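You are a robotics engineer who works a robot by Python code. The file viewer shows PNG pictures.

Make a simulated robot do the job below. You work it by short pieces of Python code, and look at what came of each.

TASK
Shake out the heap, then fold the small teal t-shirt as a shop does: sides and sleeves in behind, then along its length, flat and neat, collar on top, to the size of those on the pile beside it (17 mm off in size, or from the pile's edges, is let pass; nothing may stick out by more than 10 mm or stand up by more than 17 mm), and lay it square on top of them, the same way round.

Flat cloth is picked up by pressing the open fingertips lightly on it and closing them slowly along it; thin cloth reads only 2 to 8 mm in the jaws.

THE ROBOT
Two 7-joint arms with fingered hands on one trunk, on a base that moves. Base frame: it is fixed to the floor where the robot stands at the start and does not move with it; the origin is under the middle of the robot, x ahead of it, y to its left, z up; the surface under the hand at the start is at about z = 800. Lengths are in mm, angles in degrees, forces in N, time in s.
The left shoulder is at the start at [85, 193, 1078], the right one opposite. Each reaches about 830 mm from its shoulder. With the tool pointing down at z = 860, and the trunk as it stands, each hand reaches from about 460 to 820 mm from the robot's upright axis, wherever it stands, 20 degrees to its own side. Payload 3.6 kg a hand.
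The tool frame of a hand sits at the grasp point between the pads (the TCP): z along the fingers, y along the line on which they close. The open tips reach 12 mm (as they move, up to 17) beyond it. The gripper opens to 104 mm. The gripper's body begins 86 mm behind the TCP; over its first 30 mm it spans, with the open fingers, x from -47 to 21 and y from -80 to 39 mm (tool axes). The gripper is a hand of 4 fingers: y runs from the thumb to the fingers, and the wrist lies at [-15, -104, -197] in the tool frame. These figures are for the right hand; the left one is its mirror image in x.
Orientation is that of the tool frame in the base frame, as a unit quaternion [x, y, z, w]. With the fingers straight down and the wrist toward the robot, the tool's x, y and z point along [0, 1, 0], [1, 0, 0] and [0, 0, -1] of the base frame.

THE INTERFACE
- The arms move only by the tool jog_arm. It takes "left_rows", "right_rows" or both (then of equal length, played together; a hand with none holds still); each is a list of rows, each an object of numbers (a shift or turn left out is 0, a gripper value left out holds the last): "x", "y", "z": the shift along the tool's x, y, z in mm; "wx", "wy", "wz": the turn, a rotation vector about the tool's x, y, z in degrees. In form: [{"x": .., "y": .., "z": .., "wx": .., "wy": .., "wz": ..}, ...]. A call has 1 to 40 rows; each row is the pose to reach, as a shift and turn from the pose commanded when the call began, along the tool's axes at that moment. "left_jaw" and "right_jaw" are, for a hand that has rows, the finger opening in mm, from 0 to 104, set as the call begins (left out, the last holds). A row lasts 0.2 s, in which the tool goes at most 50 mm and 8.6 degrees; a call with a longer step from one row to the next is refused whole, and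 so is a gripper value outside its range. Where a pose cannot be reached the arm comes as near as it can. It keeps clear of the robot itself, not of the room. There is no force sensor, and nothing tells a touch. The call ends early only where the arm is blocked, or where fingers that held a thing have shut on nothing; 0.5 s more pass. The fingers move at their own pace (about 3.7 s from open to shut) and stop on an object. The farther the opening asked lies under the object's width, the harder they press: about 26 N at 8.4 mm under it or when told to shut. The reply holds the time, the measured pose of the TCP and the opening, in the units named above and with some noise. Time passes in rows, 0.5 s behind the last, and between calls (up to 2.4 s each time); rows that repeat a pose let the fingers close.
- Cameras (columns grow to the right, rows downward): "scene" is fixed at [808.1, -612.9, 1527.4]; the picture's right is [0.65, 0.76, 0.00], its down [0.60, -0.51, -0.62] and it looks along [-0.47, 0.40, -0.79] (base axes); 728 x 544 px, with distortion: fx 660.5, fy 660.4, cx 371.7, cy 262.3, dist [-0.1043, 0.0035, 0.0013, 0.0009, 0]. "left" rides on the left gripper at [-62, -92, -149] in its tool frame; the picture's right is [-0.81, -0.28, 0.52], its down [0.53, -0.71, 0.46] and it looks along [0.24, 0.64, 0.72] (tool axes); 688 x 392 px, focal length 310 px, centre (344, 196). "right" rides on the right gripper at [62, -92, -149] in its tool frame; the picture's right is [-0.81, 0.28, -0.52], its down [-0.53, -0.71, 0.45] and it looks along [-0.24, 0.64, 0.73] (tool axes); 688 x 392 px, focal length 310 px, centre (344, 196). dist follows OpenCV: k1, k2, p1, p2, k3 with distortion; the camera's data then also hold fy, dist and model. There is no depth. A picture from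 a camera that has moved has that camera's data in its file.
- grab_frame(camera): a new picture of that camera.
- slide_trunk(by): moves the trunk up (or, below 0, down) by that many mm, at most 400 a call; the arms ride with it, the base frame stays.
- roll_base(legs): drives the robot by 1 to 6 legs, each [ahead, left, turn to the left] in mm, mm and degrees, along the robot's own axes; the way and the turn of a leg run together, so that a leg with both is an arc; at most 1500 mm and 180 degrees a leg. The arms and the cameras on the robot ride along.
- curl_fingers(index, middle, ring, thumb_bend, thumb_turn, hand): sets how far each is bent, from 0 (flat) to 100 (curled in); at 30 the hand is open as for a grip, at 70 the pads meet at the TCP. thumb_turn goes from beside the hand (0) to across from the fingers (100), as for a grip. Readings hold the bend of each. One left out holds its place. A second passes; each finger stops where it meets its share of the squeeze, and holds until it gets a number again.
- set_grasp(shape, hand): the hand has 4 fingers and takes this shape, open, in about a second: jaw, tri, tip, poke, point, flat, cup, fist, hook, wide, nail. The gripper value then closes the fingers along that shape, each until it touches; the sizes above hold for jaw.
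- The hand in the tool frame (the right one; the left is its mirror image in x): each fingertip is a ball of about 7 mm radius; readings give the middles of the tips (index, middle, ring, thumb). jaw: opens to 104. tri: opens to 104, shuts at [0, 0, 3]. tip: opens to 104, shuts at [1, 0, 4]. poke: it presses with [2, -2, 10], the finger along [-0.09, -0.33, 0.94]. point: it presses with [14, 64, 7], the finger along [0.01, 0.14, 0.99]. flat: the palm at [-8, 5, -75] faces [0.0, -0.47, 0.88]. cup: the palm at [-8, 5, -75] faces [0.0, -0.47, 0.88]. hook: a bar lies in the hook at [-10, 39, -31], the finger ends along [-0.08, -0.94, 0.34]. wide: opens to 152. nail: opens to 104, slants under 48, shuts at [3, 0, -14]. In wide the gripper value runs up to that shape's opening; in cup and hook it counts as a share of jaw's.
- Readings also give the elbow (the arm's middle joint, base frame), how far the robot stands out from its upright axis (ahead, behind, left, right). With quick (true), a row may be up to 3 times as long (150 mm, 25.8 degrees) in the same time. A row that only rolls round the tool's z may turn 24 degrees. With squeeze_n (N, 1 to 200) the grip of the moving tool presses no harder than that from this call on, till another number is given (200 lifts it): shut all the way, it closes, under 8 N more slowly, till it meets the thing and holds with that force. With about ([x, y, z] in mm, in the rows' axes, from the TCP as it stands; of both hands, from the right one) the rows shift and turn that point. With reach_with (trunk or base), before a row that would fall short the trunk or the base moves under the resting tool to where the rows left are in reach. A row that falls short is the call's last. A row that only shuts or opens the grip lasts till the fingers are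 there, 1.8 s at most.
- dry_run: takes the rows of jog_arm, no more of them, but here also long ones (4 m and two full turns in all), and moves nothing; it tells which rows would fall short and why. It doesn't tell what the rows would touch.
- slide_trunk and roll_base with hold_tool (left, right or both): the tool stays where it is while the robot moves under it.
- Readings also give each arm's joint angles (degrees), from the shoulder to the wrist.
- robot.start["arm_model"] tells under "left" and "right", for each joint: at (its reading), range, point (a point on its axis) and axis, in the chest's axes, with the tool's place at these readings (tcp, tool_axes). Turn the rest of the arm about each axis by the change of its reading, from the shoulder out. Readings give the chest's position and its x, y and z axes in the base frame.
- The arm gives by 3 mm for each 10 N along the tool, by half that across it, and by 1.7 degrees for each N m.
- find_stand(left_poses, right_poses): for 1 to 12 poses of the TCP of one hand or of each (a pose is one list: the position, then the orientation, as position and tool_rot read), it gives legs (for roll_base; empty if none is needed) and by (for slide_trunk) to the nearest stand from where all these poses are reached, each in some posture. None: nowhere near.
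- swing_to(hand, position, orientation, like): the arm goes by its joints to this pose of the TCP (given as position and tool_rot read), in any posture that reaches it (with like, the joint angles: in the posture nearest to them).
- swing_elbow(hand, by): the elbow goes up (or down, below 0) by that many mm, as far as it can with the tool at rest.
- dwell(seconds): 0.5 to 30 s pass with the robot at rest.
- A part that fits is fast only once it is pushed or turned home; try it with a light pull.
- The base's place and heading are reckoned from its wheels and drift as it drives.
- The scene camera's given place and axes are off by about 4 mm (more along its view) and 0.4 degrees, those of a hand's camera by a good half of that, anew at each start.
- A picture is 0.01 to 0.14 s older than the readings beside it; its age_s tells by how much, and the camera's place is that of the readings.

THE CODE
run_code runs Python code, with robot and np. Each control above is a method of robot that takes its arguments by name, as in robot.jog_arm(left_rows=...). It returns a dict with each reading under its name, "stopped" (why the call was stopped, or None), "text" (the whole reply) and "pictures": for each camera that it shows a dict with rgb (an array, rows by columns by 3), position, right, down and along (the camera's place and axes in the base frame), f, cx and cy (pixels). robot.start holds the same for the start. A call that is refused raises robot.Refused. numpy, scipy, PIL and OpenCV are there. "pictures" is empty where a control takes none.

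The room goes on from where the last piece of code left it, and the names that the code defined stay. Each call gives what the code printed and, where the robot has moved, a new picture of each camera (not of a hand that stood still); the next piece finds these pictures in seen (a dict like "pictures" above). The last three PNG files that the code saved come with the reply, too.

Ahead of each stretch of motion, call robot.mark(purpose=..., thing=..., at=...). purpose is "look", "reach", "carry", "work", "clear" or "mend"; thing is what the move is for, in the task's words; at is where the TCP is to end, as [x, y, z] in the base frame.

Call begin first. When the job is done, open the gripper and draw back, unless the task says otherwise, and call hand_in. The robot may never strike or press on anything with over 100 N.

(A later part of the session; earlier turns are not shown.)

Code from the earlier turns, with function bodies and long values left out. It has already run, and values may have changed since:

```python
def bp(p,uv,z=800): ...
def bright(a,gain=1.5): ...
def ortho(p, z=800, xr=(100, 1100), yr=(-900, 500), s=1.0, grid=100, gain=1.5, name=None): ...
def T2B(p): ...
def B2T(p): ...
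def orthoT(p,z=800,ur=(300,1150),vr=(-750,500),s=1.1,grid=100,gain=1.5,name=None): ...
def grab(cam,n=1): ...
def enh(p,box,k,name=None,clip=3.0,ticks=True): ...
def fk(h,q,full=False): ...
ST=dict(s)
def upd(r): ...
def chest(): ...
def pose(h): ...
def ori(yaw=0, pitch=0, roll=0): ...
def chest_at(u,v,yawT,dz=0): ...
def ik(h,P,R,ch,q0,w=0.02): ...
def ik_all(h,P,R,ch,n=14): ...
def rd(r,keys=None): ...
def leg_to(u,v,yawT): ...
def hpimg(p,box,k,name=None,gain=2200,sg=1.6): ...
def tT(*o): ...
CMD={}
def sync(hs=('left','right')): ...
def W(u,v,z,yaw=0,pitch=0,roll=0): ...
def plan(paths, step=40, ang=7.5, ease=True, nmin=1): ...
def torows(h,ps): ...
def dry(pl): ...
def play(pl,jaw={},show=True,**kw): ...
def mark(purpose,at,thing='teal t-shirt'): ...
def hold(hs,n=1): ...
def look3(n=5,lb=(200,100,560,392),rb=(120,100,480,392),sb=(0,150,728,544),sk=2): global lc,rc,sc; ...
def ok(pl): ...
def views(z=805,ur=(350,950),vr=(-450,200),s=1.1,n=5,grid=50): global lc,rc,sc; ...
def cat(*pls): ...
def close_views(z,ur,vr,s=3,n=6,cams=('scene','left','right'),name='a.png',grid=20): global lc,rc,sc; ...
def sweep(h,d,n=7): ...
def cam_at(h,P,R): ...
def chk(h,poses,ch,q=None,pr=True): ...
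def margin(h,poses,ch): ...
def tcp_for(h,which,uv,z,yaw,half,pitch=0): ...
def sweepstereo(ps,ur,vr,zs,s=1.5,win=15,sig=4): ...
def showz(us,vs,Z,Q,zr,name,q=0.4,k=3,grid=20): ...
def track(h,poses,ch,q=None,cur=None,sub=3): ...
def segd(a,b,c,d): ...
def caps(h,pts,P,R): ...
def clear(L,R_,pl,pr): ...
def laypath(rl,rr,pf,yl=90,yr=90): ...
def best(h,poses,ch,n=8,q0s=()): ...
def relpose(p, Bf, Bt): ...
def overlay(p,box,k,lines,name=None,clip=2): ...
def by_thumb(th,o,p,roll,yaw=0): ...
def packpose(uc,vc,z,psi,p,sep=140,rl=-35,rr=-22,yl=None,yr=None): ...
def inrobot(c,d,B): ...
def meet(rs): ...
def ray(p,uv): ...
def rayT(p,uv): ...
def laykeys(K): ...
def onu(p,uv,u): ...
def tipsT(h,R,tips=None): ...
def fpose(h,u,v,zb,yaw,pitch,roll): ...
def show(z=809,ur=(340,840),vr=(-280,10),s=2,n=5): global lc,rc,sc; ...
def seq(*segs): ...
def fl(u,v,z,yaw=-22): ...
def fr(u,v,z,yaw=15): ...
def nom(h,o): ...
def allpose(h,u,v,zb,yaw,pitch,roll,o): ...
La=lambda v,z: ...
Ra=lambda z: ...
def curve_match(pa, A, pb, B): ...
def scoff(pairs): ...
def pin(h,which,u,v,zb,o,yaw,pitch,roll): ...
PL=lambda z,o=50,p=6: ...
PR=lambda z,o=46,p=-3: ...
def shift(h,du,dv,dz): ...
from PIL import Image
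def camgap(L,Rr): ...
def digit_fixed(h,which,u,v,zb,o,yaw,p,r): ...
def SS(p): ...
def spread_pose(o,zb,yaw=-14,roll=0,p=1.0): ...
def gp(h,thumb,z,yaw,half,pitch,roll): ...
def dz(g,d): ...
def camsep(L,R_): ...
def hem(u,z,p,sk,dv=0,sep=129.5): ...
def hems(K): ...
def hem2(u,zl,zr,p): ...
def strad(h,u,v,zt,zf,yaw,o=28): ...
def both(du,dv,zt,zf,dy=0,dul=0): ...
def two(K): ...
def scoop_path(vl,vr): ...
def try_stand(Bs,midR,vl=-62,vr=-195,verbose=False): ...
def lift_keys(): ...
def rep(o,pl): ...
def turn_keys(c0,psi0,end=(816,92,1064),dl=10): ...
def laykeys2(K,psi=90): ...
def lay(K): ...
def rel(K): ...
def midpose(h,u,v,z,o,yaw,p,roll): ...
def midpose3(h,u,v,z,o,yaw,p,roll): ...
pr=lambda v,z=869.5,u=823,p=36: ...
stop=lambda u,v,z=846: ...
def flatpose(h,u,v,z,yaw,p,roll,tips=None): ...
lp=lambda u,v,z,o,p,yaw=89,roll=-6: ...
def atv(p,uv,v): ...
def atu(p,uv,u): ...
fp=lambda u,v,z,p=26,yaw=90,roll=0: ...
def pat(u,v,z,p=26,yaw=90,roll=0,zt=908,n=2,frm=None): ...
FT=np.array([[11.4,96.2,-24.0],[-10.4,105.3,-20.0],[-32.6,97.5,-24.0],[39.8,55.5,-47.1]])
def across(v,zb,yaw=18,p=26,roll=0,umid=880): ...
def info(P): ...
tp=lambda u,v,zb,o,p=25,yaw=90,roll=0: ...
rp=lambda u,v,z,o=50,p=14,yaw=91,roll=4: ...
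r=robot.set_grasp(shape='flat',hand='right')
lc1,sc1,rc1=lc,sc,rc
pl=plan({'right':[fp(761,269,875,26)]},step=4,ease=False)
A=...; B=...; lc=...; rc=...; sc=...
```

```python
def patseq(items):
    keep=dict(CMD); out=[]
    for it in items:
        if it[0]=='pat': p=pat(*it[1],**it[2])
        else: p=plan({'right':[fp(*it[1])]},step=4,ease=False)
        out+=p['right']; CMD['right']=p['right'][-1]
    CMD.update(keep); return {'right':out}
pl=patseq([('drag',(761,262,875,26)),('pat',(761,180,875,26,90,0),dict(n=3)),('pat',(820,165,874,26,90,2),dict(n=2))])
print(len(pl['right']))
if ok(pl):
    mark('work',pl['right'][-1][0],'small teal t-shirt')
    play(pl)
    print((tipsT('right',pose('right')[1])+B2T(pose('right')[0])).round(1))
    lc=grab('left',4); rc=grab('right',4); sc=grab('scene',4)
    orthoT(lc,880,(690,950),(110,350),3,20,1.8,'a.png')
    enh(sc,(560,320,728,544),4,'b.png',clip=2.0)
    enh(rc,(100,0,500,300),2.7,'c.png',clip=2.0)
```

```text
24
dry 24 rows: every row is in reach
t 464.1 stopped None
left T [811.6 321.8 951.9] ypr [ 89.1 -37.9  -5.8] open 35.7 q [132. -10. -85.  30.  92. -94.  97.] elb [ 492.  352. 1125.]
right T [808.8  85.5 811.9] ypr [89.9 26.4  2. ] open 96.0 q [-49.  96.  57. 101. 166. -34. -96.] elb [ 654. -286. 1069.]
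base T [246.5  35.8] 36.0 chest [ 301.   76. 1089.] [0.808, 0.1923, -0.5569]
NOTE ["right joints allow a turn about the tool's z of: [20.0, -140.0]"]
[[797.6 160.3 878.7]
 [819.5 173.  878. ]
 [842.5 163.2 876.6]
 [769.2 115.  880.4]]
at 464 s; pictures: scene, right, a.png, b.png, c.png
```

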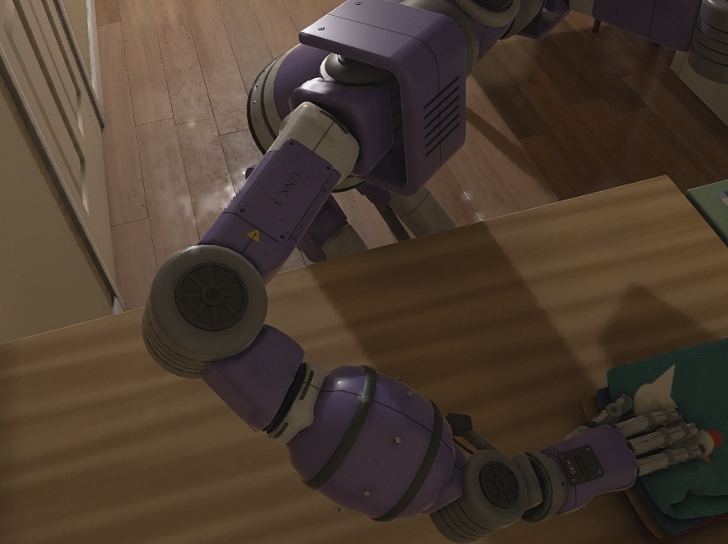

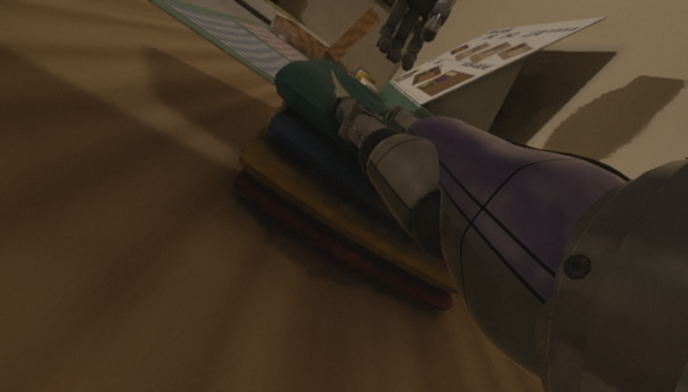

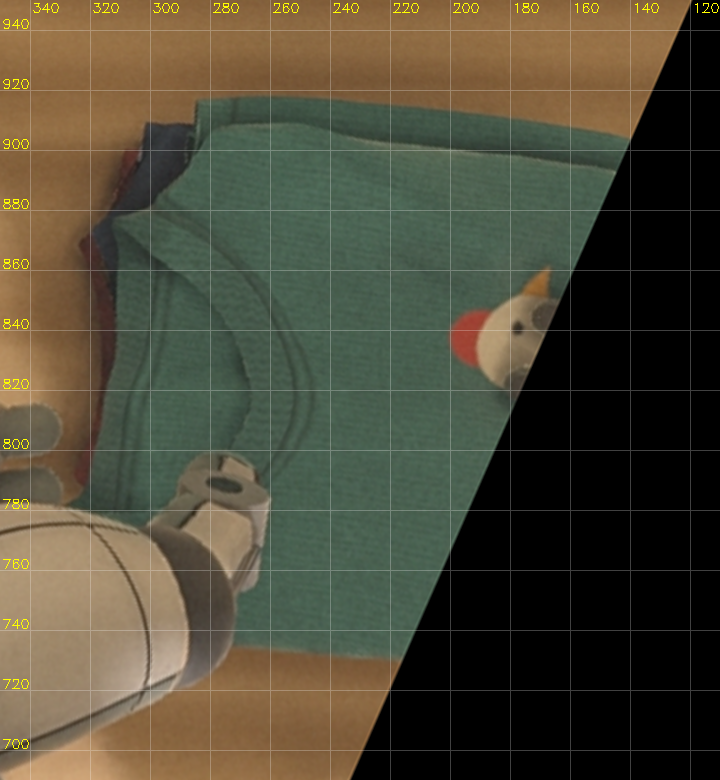

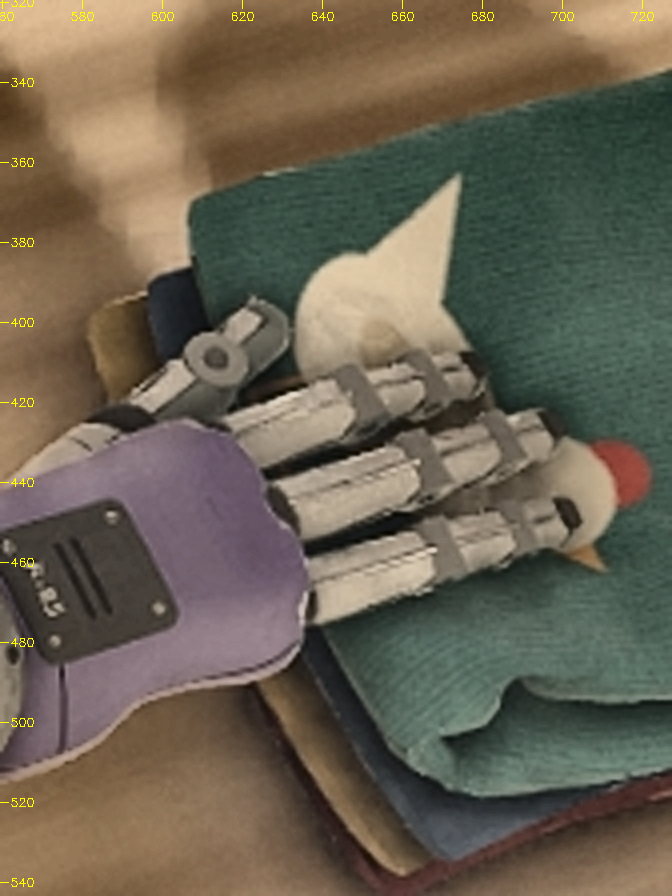

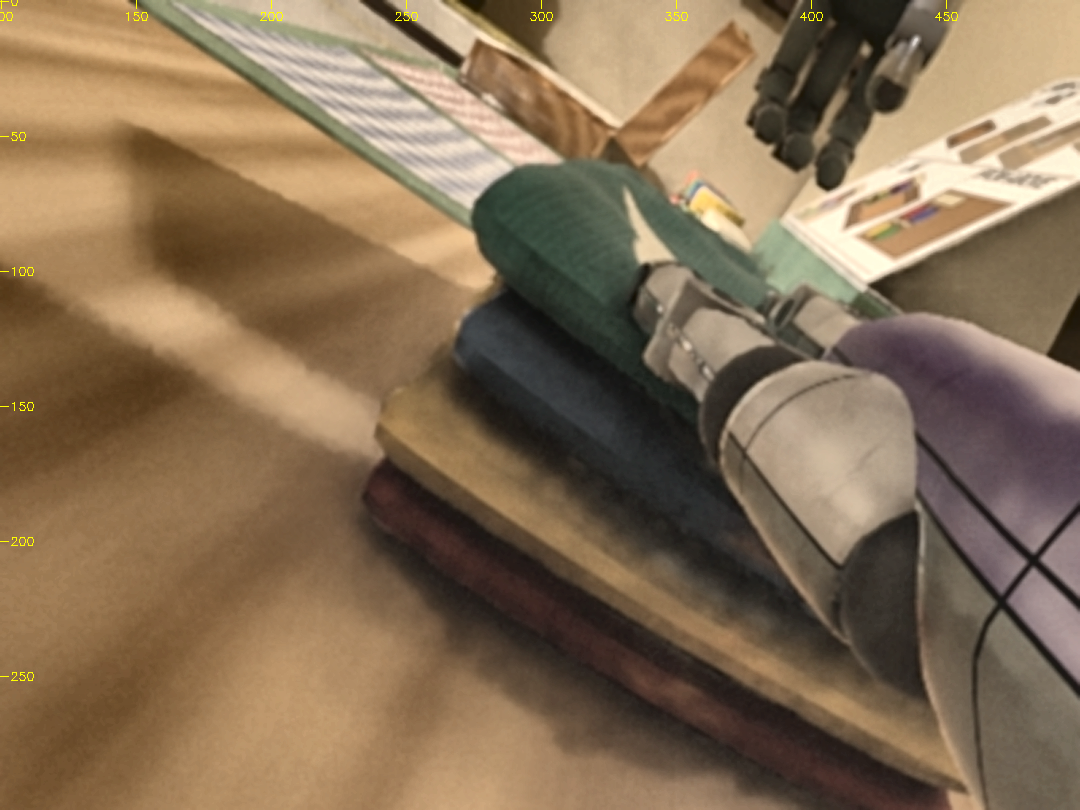

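```python
pl=patseq([('drag',(826,165,874,26,90,2)),('pat',(872,172,876,26,90,7),dict(n=0)),('drag',(880,172,875,26,90,7)),('drag',(880,172,874.5,26,90,7)),('pat',(884,262,875,26,90,7),dict(n=0,zt=906)),('drag',(885,268,875,26,90,7)),('drag',(885,268,874.5,26,90,7))])
keep=dict(CMD); CMD['right']=pl['right'][-1]
p2=plan({'right':[fp(885,266,900,26,90,7),fp(880,215,945,20,90,4),fp(878,190,1000,8,90,0)]}); CMD.update(keep)
pl={'right':pl['right']+p2['right']}
print(len(pl['right']),B2T(pl['right'][-1][0]).round(0),min(camsep(CMD['left'],q) for q in pl['right']))
if ok(pl):
    mark('work',pl['right'][-1][0],'small teal t-shirt')
    play(pl)
    lc=grab('left',4); rc=grab('right',4); sc=grab('scene',4)
    orthoT(lc,880,(690,950),(110,350),3,20,1.8,'a.png')
    enh(sc,(560,320,728,544),4,'b.png',clip=2.0)
    orthoT(rc,880,(690,950),(50,350),3,20,1.8,'c.png')
    print(B2T(rc['position']))
```

```text
32 [867.  94. 964.] 365
dry 32 rows: every row is in reach
t 470.9 stopped None
left T [811.9 321.7 951.7] ypr [ 89.1 -37.9  -5.6] open 35.7 q [132. -10. -85.  30.  92. -94.  97.] elb [ 492.  352. 1124.]
right T [867.5  93.8 963.7] ypr [90.   7.9  0.1] open 0.0 q [-27. 106.  66.  92. 128. -59. -45.] elb [ 683. -246. 1123.]
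base T [246.5  35.8] 36.0 chest [ 302.   76. 1089.] [0.8079, 0.1923, -0.5571]
NOTE ["right joints allow a turn about the tool's z of: [210.0, -120.0]"]
[ 806.62751304  -17.87442902 1098.9       ]
at 471 s; pictures: scene, right, a.png, b.png, c.png
```

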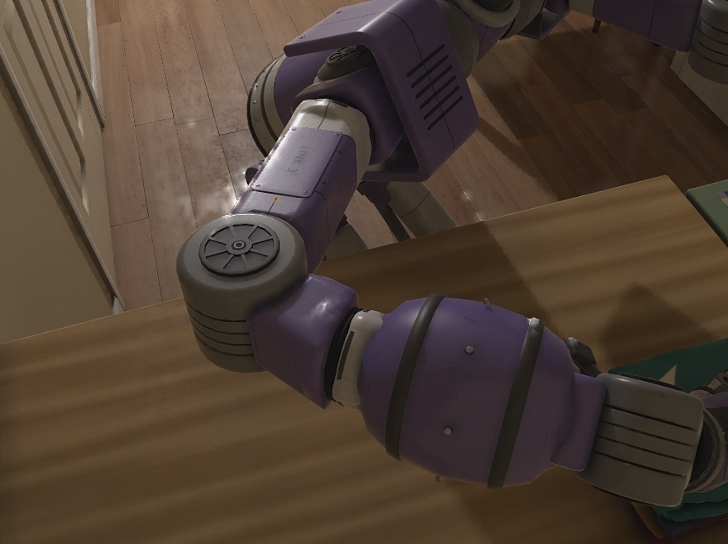

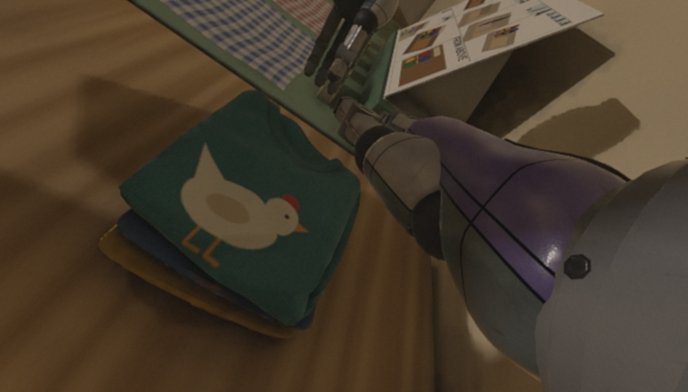

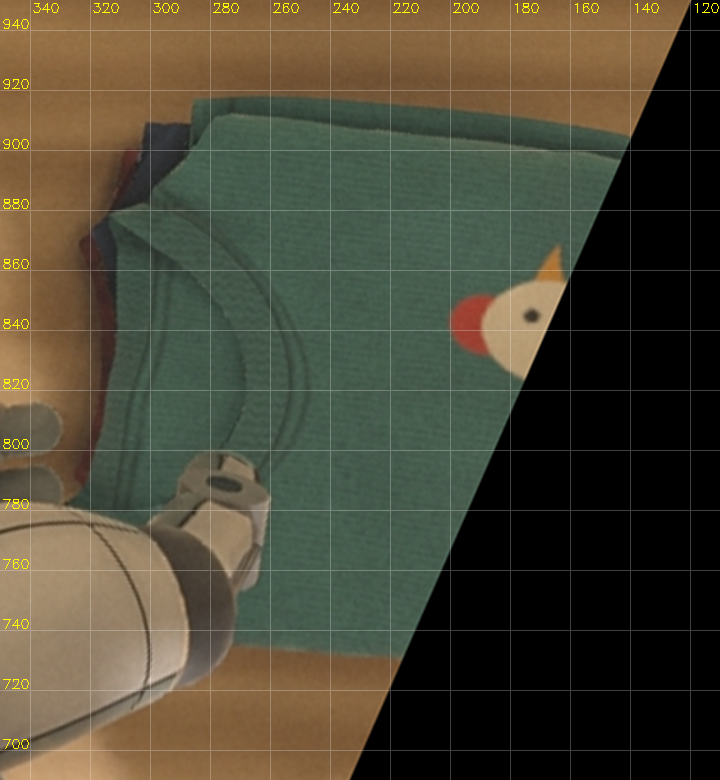

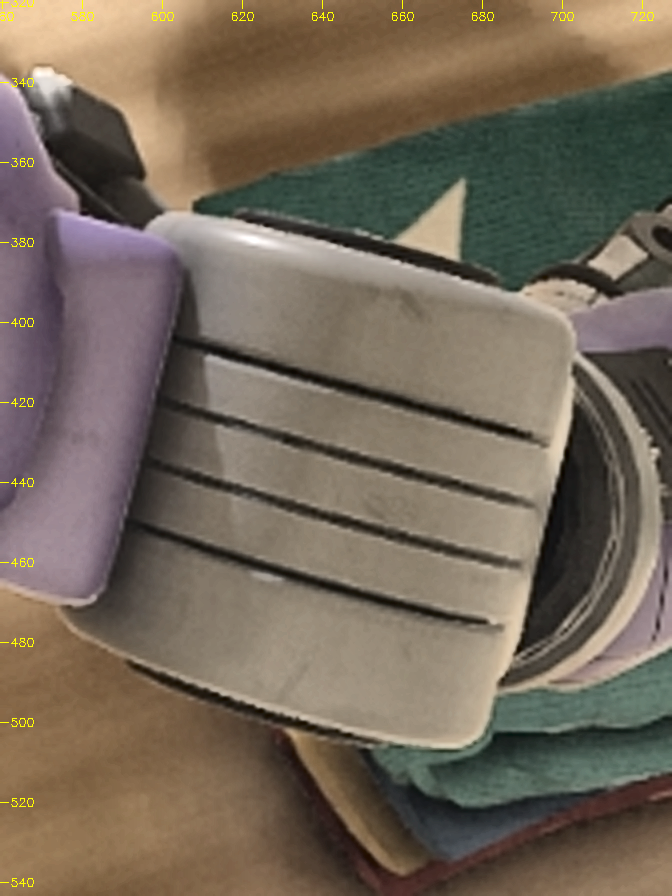

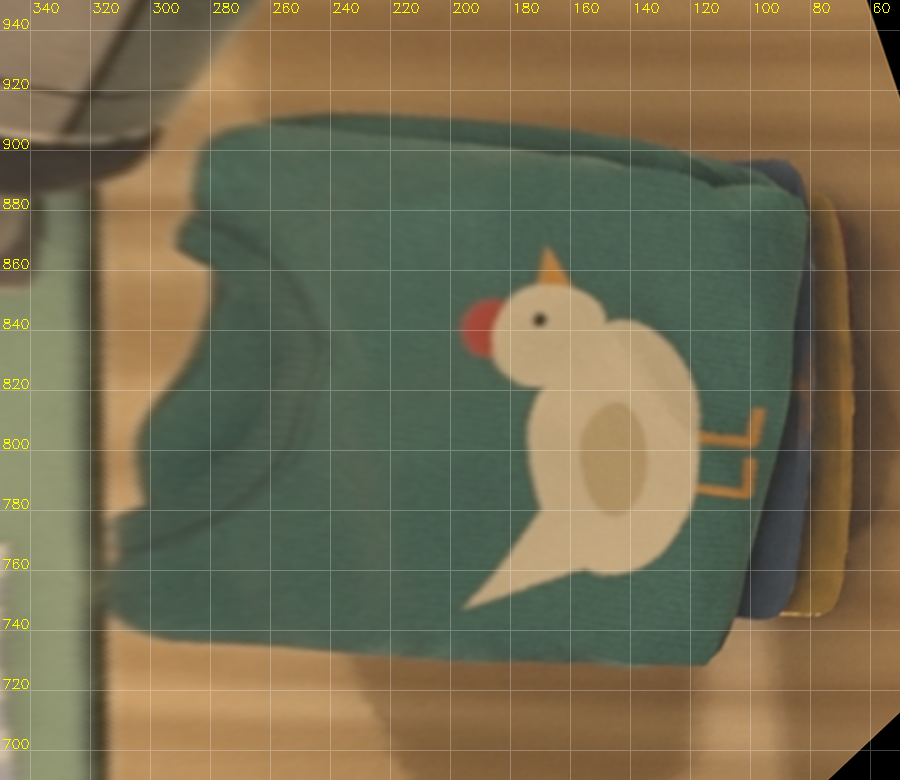

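```python
enh(rc,(90,70,390,350),3.6,'a.png',clip=2.5)
enh(lc,(300,170,600,392),3.6,'b.png',clip=2.5)
```

```text
at 471 s; pictures: a.png, b.png
```

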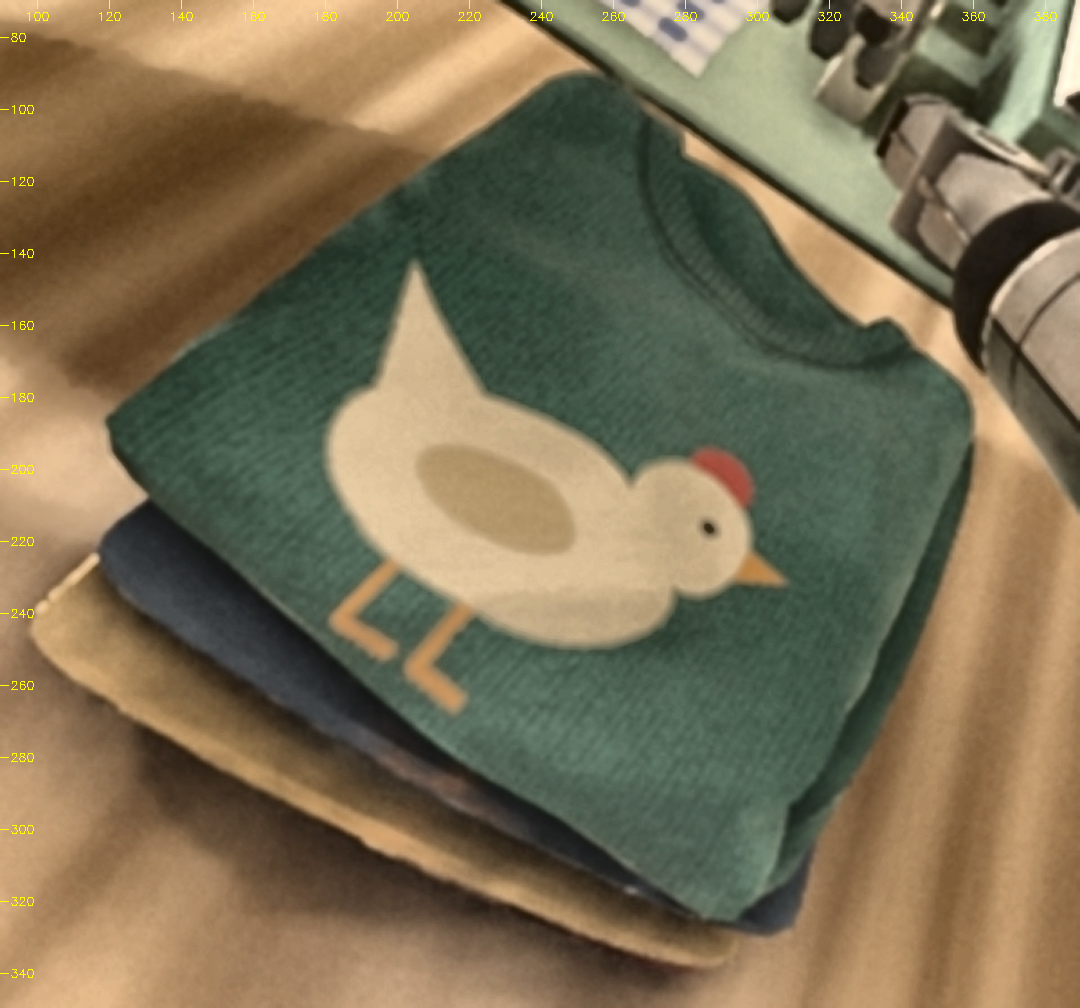

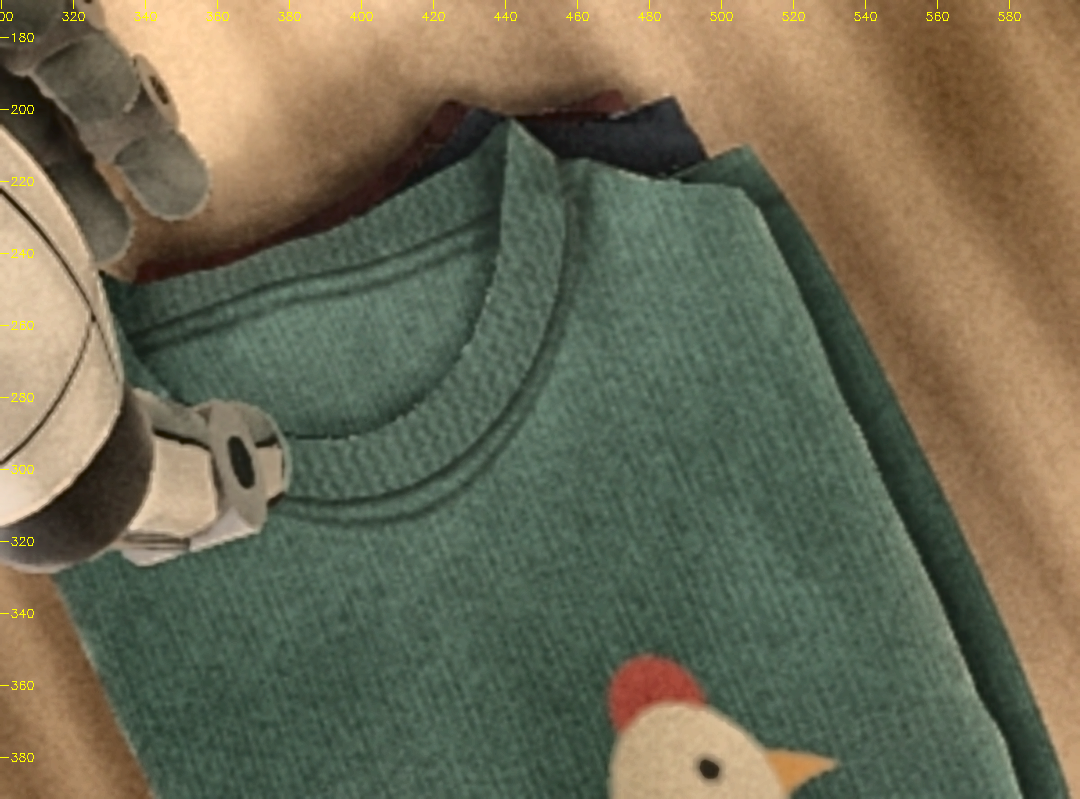

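```python
print('beak L+R',tT((lc,(532.5,382)),(rc,(309,231.3))))
print('eye L+R',tT((lc,(496.8,383.2)),(rc,(286.5,216))))
print('comb top',tT((lc,(481,351.7)),(rc,(293,196))))
print('far neck tip',tT((lc,(441.5,203)),(rc,(335,158.5))))
print('far shoulder',tT((lc,(507,223)),(rc,(358,181))))
print('tail S+R',tT((SS(sc),(675.5,364)),(rc,(205,141))))
print('near corner S+R',tT((SS(sc),(607,370.5)),(rc,(119.5,187))))
print('rim bottom',tT((lc,(408,310)),(rc,(300,163))))
```

```text
beak L+R (array([868.1, 165.9, 883.3]), array([0.3, 0.3]))
eye L+R (array([844.3, 171.9, 878.4]), array([0.6, 0.6]))
comb top (array([843.8, 198.4, 878. ]), array([2.9, 2.9]))
far neck tip (array([875.2, 312. , 863.3]), array([4.6, 4.6]))
far shoulder (array([907.9, 277.7, 880. ]), array([4., 4.]))
tail S+R (array([750.9, 182.1, 895.1]), array([0.1, 0.1]))
near corner S+R (array([749.3,  80.4, 936.9]), array([0.2, 0.2]))
rim bottom (array([822.5, 250. , 878.2]), array([9.4, 9.4]))
at 471 s; pictures: none, as the robot has not moved
```

```python
lc1,sc1,rc1=lc,sc,rc
pl=seq(({'right':[fp(810,186,950,20),fp(762,186,908,27),fp(759,186,892,27)]},dict(step=40)),({'right':[fp(759,186,878,27)]},dict(step=7,ease=False)),({'right':[fp(759,171,877.5,27)]},dict(step=4,ease=False)))
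if ok(pl):
    mark('work',pl['right'][-1][0],'small teal t-shirt')
    play(pl)
    lc=grab('left',4); rc=grab('right',4); sc=grab('scene',4)
    A=orthoT(lc,876,(690,950),(150,350),3,20,1.8); B=orthoT(lc1,876,(690,950),(150,350),3,20,1.8)
    Image.fromarray(np.hstack([A,B])).save('a.png')
    enh(sc,(560,320,728,544),4,'b.png',clip=2.0)
    enh(rc,(200,50,520,392),2.7,'c.png',clip=2.0)
```

```text
dry 13 rows: every row is in reach
t 474.0 stopped None
left T [811.7 321.8 951.8] ypr [ 89.1 -37.9  -5.8] open 35.7 q [132. -10. -85.  30.  92. -94.  97.] elb [ 492.  352. 1125.]
right T [748.   91.9 812.7] ypr [90.2 27.1  0.1] open 0.0 q [-42.  88.  49. 117. 156. -24. -90.] elb [ 625. -314. 1063.]
base T [246.5  35.8] 36.0 chest [ 302.   76. 1089.] [0.808, 0.1923, -0.557]
NOTE ["right joints allow a turn about the tool's z of: [10.0, -160.0]"]
at 474 s; pictures: scene, right, a.png, b.png, c.png
```

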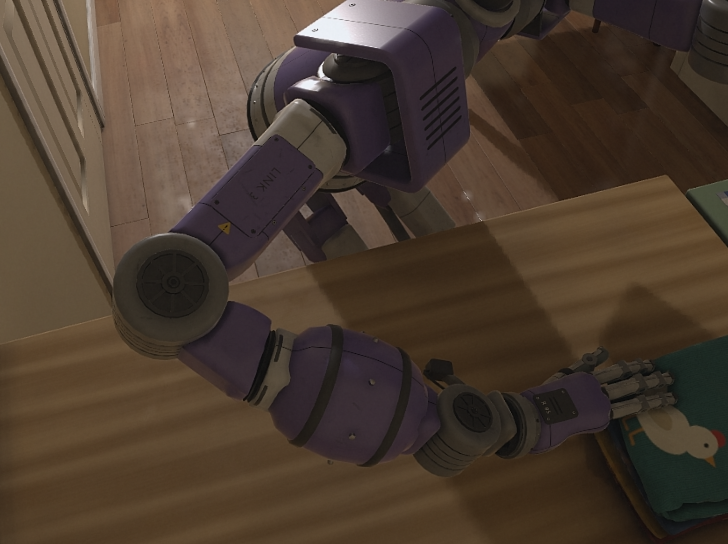

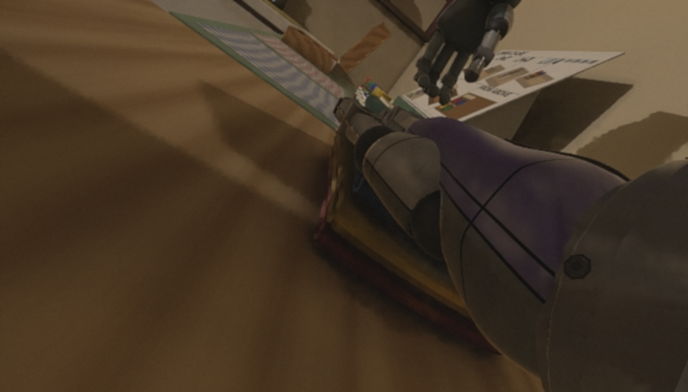

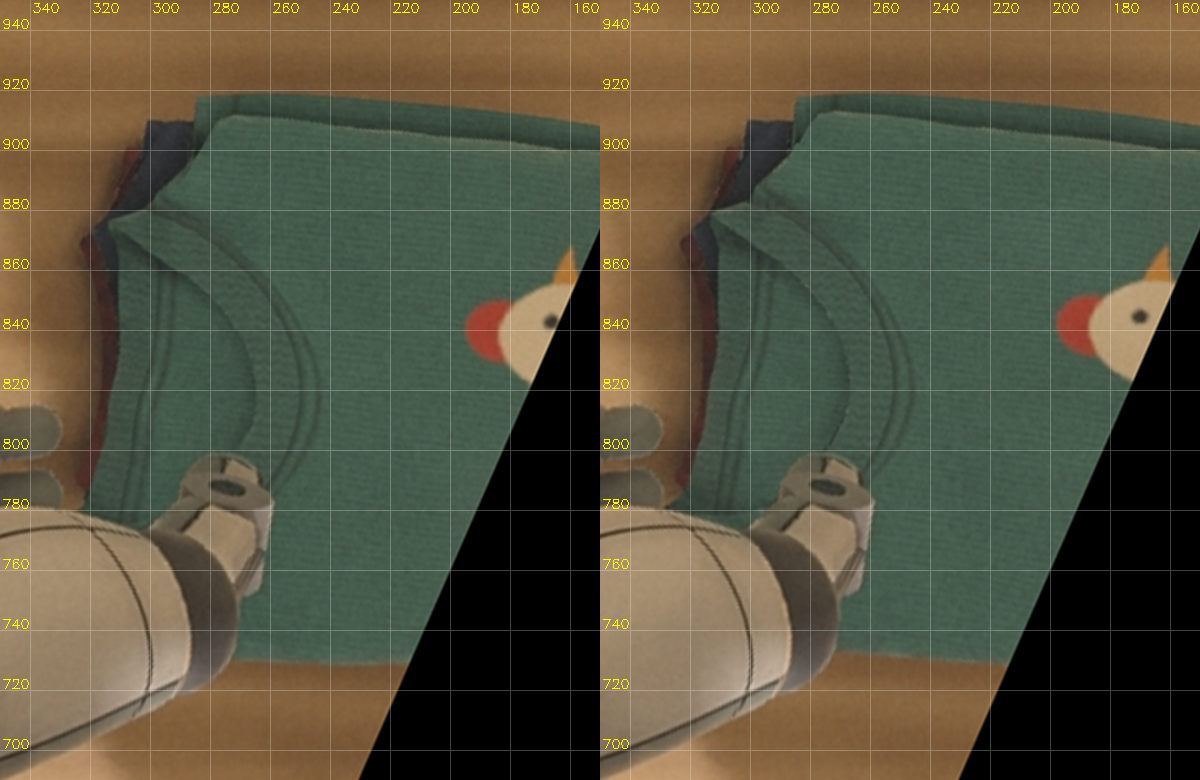

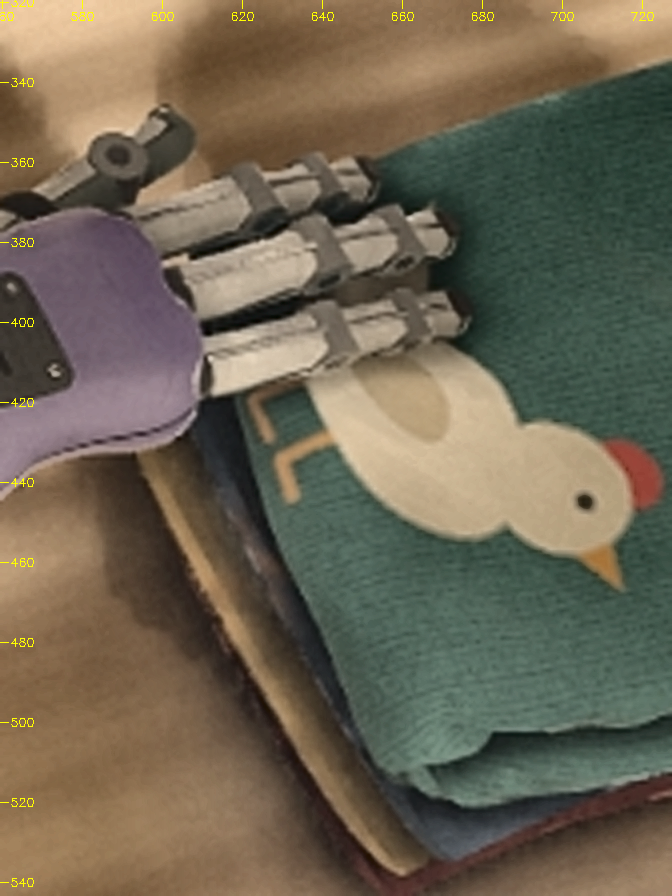

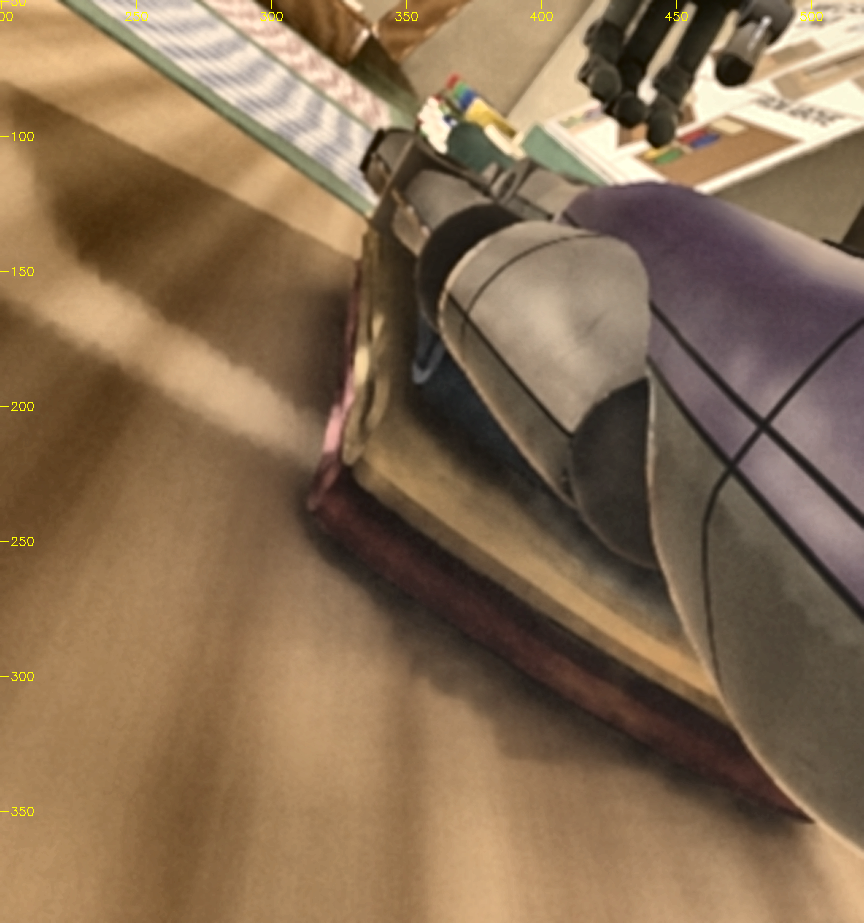

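```python
lc1,sc1,rc1=lc,sc,rc
pl=seq(({'right':[fp(759,138,877,27)]},dict(step=6,ease=False)),({'right':[fp(760,135,896,27),fp(800,120,925,24),fp(850,112,935,22)]},dict(step=30)))
if ok(pl):
    mark('work',pl['right'][-1][0],'small teal t-shirt')
    play(pl)
    lc=grab('left',4); rc=grab('right',4); sc=grab('scene',4)
    orthoT(lc,876,(690,950),(110,350),3,20,1.8,'a.png')
    enh(sc,(560,320,728,544),4,'b.png',clip=2.0)
    enh(rc,(100,20,440,300),3.2,'c.png',clip=2.0)
    print(B2T(rc['position']))
```

```text
dry 12 rows: every row is in reach
t 478.3 stopped None
left T [811.8 321.8 951.9] ypr [ 89.1 -37.9  -5.8] open 35.7 q [132. -10. -85.  30.  92. -94.  97.] elb [ 492.  352. 1125.]
right T [839.2  27.8 877.5] ypr [90.3 22.1 -0.2] open 96.0 q [-37.  88.  61.  98. 145. -49. -75.] elb [ 626. -313. 1070.]
base T [246.5  35.8] 36.0 chest [ 302.   76. 1089.] [0.808, 0.1923, -0.557]
NOTE ["right joints allow a turn about the tool's z of: [30.0, -130.0]"]
[ 778.77592347 -113.81810499  981.1       ]
at 478 s; pictures: scene, right, a.png, b.png, c.png
```

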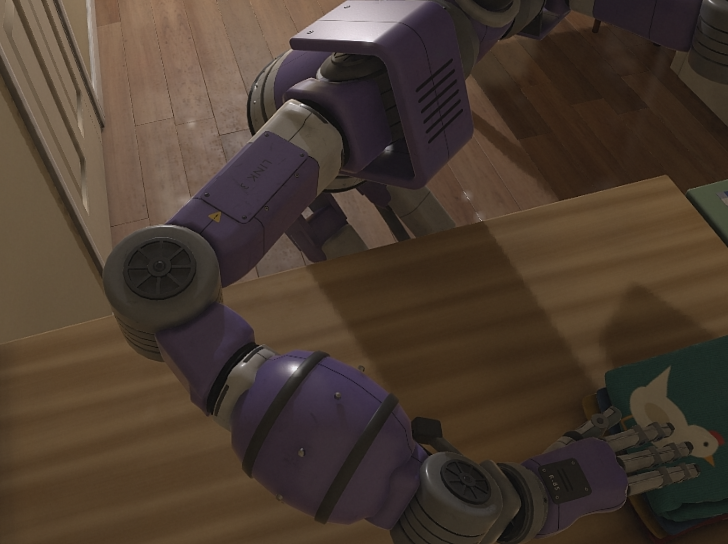

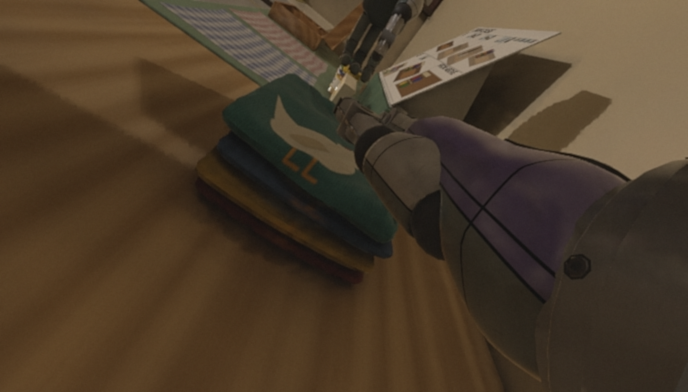

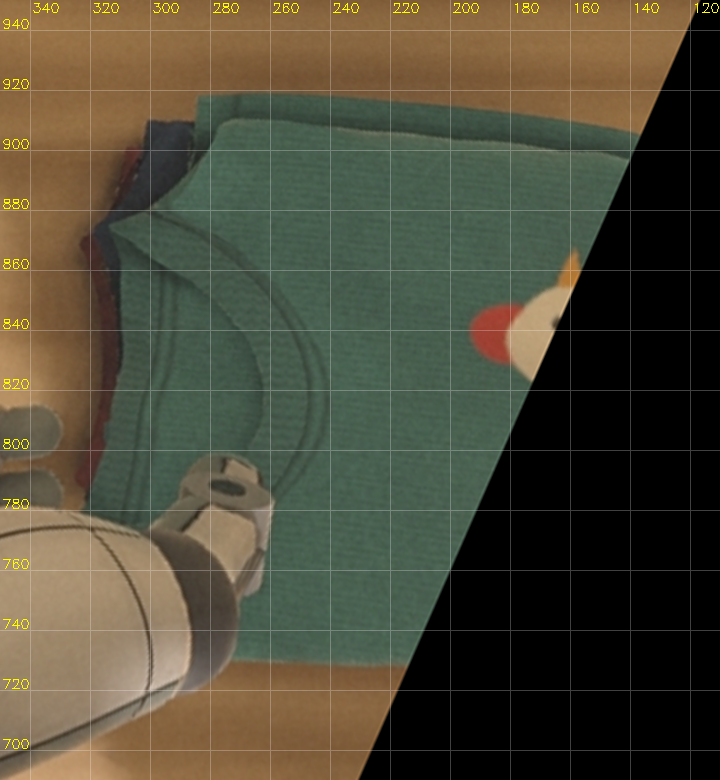

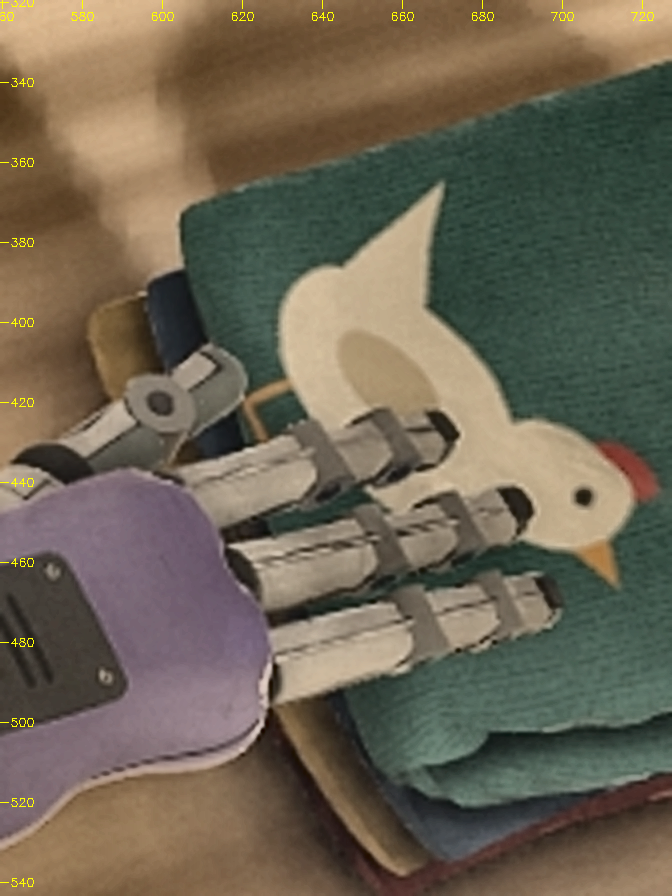

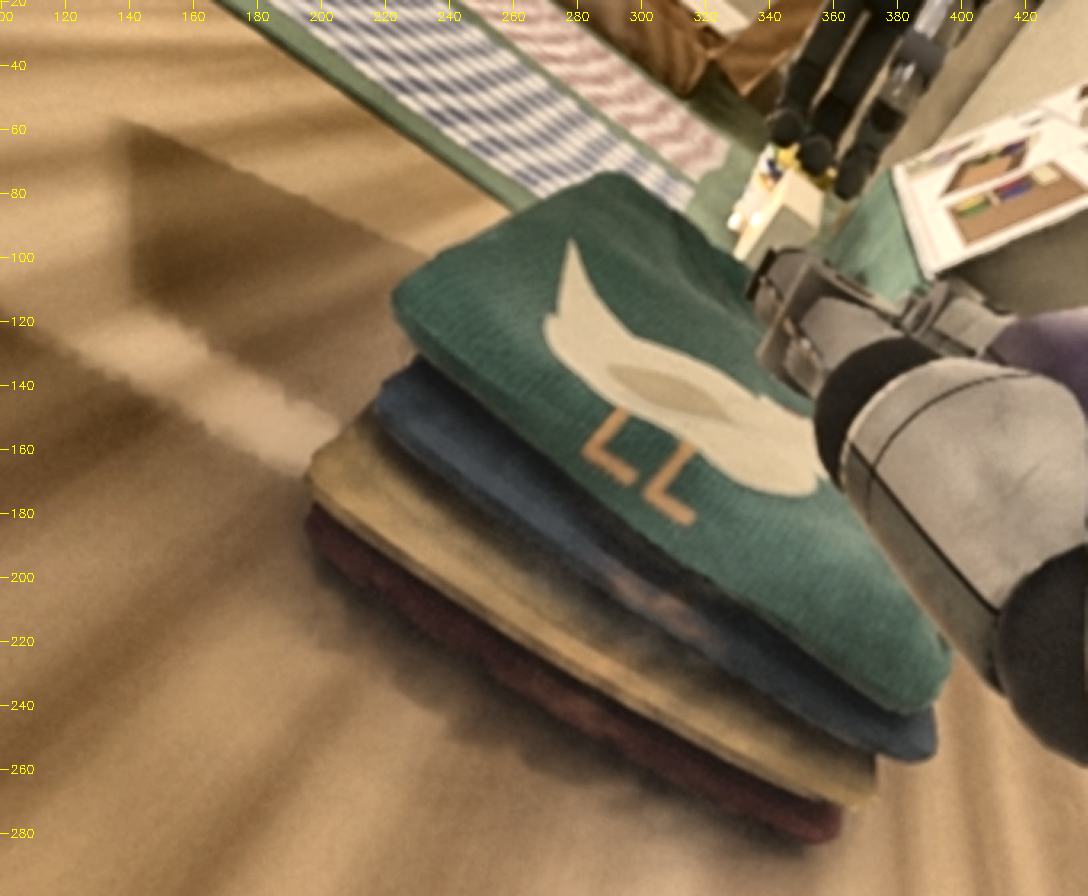

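```python
print('tail',tT((SS(sc),(670.5,364.5)),(rc,(278,93.5))))
print('near corner',tT((SS(sc),(604.3,375)),(rc,(221.7,112))))
print('heel1',tT((SS(sc),(620.5,420)),(rc,(282,161.5))))
for v in (270,285,300): print('near shoulder sil',atv(rc,(291,73),v))
print('blue shoulder corner',B2T(bp(lc,(485.5,196.5),846)).round(1),'neck',B2T(bp(lc,(429,199.5),849)).round(1))
def ip(u,v,z,yaw,p,roll):
    t=tipsT('right',ori(yaw,p,roll),FT)[0]; return W(u-t[0],v-t[1],z-t[2],yaw,p,roll)
for yaw,p,roll in ((90,-25,20),(80,-25,20),(70,-25,15),(90,-30,-20)):
    P=ip(924,272,851,yaw,p,roll); print(yaw,p,roll); info(P); print(camsep(CMD['left'],P),end=' ')
    ok(plan({'right':[ip(935,230,930,yaw,0,roll*.5),ip(936,270,880,yaw,p,roll),ip(932,272,851,yaw,p,roll),ip(916,272,851,yaw,p,roll)]}))
```

```text
tail (array([746.9, 181.8, 886.7]), array([0.5, 0.5]))
near corner (array([727.6, 110.6, 872.5]), array([0., 0.]))
heel1 (array([782.6,  99.7, 871.7]), array([0.8, 0.8]))
near shoulder sil [738.7 270.  887.9]
near shoulder sil [737.1 285.  884.2]
near shoulder sil [735.5 300.  880.6]
blue shoulder corner [915.5 296.3 846. ] neck [873.3 317.8 849. ]
90 -25 20
tcp [927. 174. 868.] tips [[924.0, 272.0, 851.0], [943.0, 276.0, 837.0], [965.0, 267.0, 837.0], [905.0, 248.0, 897.0]] pod [927. 210. 939.] cam [ 919.  158. 1053.]
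210 dry 10 rows: right hand would fall short: row 7, 8, 9, 10 (row 7: joint 2 at its end (1 is at the shoulder); short by 10.0 mm and 6.0 degrees; the last pose is in reach with the trunk moved by -100.0 mm; with reach_with the robot looks for a place from which the rows are in reach)
right fingertips at the last pose, as now bent (base frame): [[950.0, -97.0, 851.0], [966.0, -104.0, 835.0], [987.0, -118.0, 837.0], [924.0, -111.0, 896.0]]
80 -25 20
tcp [909. 175. 868.] tips [[924.0, 272.0, 851.0], [943.0, 272.0, 837.0], [964.0, 260.0, 837.0], [901.0, 252.0, 897.0]] pod [916. 210. 939.] cam [ 900.  161. 1053.]
203 dry 10 rows: every row is in reach
70 -25 15
tcp [895. 178. 868.] tips [[924.0, 272.0, 851.0], [944.0, 269.0, 839.0], [963.0, 254.0, 840.0], [896.0, 256.0, 895.0]] pod [901. 214. 939.] cam [ 869.  171. 1052.]
191 dry 10 rows: every row is in reach
90 -30 -20
tcp [943. 179. 883.] tips [[924.0, 272.0, 851.0], [946.0, 282.0, 850.0], [965.0, 281.0, 863.0], [889.0, 243.0, 882.0]] pod [892. 213. 934.] cam [ 834.  159. 1032.]
211 dry 11 rows: every row is in reach
at 478 s; pictures: scene
```

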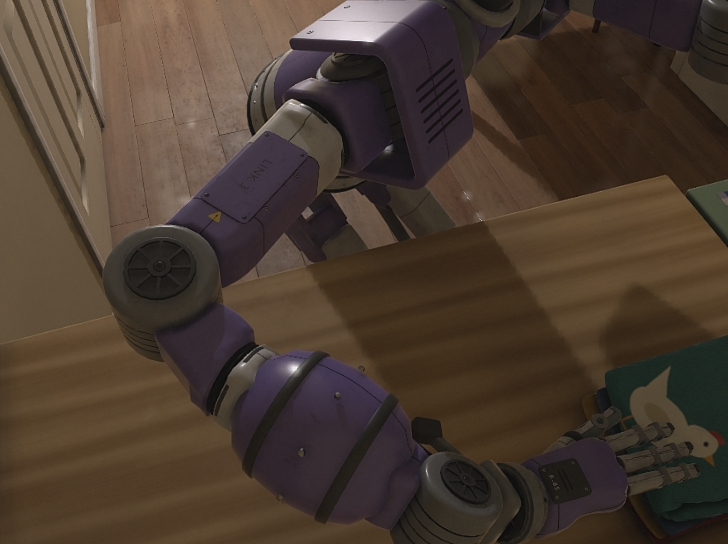

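```python
Y=(82,-29,19)
P=ip(924,270,851,*Y); info(P)
for t in (0.25,0.5,0.75,1): 
    q=FT[0]*(1-t)+np.array([11,22,-68])*t; print(B2T(P[0]+P[1].apply(q)).round(0))
pl=plan({'right':[ip(900,190,945,86,0,8),ip(934,255,905,82,-24,17),ip(934,270,872,*Y),ip(930,270,851.5,*Y)]})
print(min(camsep(CMD['left'],q) for q in pl['right']))
if ok(pl):
    mark('mend',pl['right'][-1][0],'pile')
    play(pl)
    print((tipsT('right',pose('right')[1])+B2T(pose('right')[0])).round(1))
    lc=grab('left',4); rc=grab('right',4); sc=grab('scene',4)
    orthoT(lc,850,(690,990),(110,350),3,20,1.8,'a.png')
    enh(rc,(0,0,688,392),1.6,'c.png',clip=2.0)
```

```text
tcp [913. 174. 875.] tips [[924.0, 270.0, 851.0], [943.0, 270.0, 837.0], [964.0, 258.0, 838.0], [902.0, 252.0, 898.0]] pod [918. 215. 943.] cam [ 903.  173. 1060.]
[926. 258. 869.]
[928. 247. 887.]
[930. 235. 905.]
[932. 224. 923.]
188
dry 10 rows: right hand would fall short: row 8, 9, 10 (row 8: joint 2 at its end (1 is at the shoulder); short by 8.0 mm and 3.0 degrees; the last pose is in reach with the trunk moved by -100.0 mm; with reach_with the robot looks for a place from which the rows are in reach)
right fingertips at the last pose, as now bent (base frame): [[962.0, -104.0, 852.0], [977.0, -114.0, 835.0], [996.0, -131.0, 838.0], [936.0, -111.0, 898.0]]
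at 478 s; pictures: scene
```

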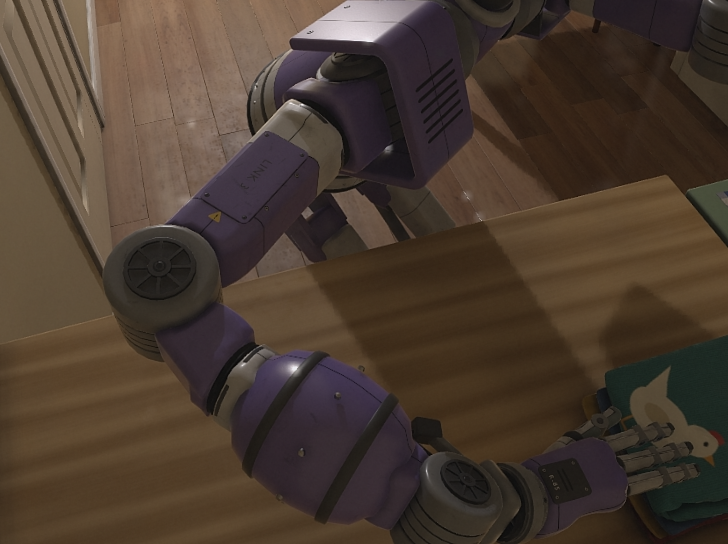

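```python
Y=(80,-25,20)
pl=plan({'right':[ip(900,190,945,86,0,8),ip(933,252,905,80,-21,18),ip(933,266,872,*Y),ip(929,266,851.5,*Y)]})
if ok(pl):
    mark('mend',pl['right'][-1][0],'pile')
    play(pl)
    print((tipsT('right',pose('right')[1])+B2T(pose('right')[0])).round(1))
    lc=grab('left',4); rc=grab('right',4); sc=grab('scene',4)
    orthoT(lc,850,(690,990),(110,350),3,20,1.8,'a.png')
    enh(rc,(0,0,688,392),1.6,'c.png',clip=2.0)
```

```text
dry 9 rows: every row is in reach
t 483.1 stopped None
left T [811.8 321.7 952.1] ypr [ 89.1 -37.9  -5.8] open 35.7 q [139. -10. -82.  29.  91. -99.  97.] elb [ 496.  352. 1101.]
right T [913.  167.9 867.6] ypr [ 79.8 -24.8  19.7] open 96.0 q [-48. 148.  84.  34. 116. -93. -31.] elb [ 744.  -17. 1059.]
base T [246.5  35.8] 36.0 chest [ 309.   82. 1044.] [0.7845, 0.1867, -0.5913]
NOTE ["right joints allow a turn about the tool's z of: [70.0, 0.0]"]
[[927.5 265.6 851.8]
 [945.  262.8 834.6]
 [967.6 252.7 836.5]
 [904.5 246.2 896.2]]
at 483 s; pictures: scene, right, a.png, c.png
```

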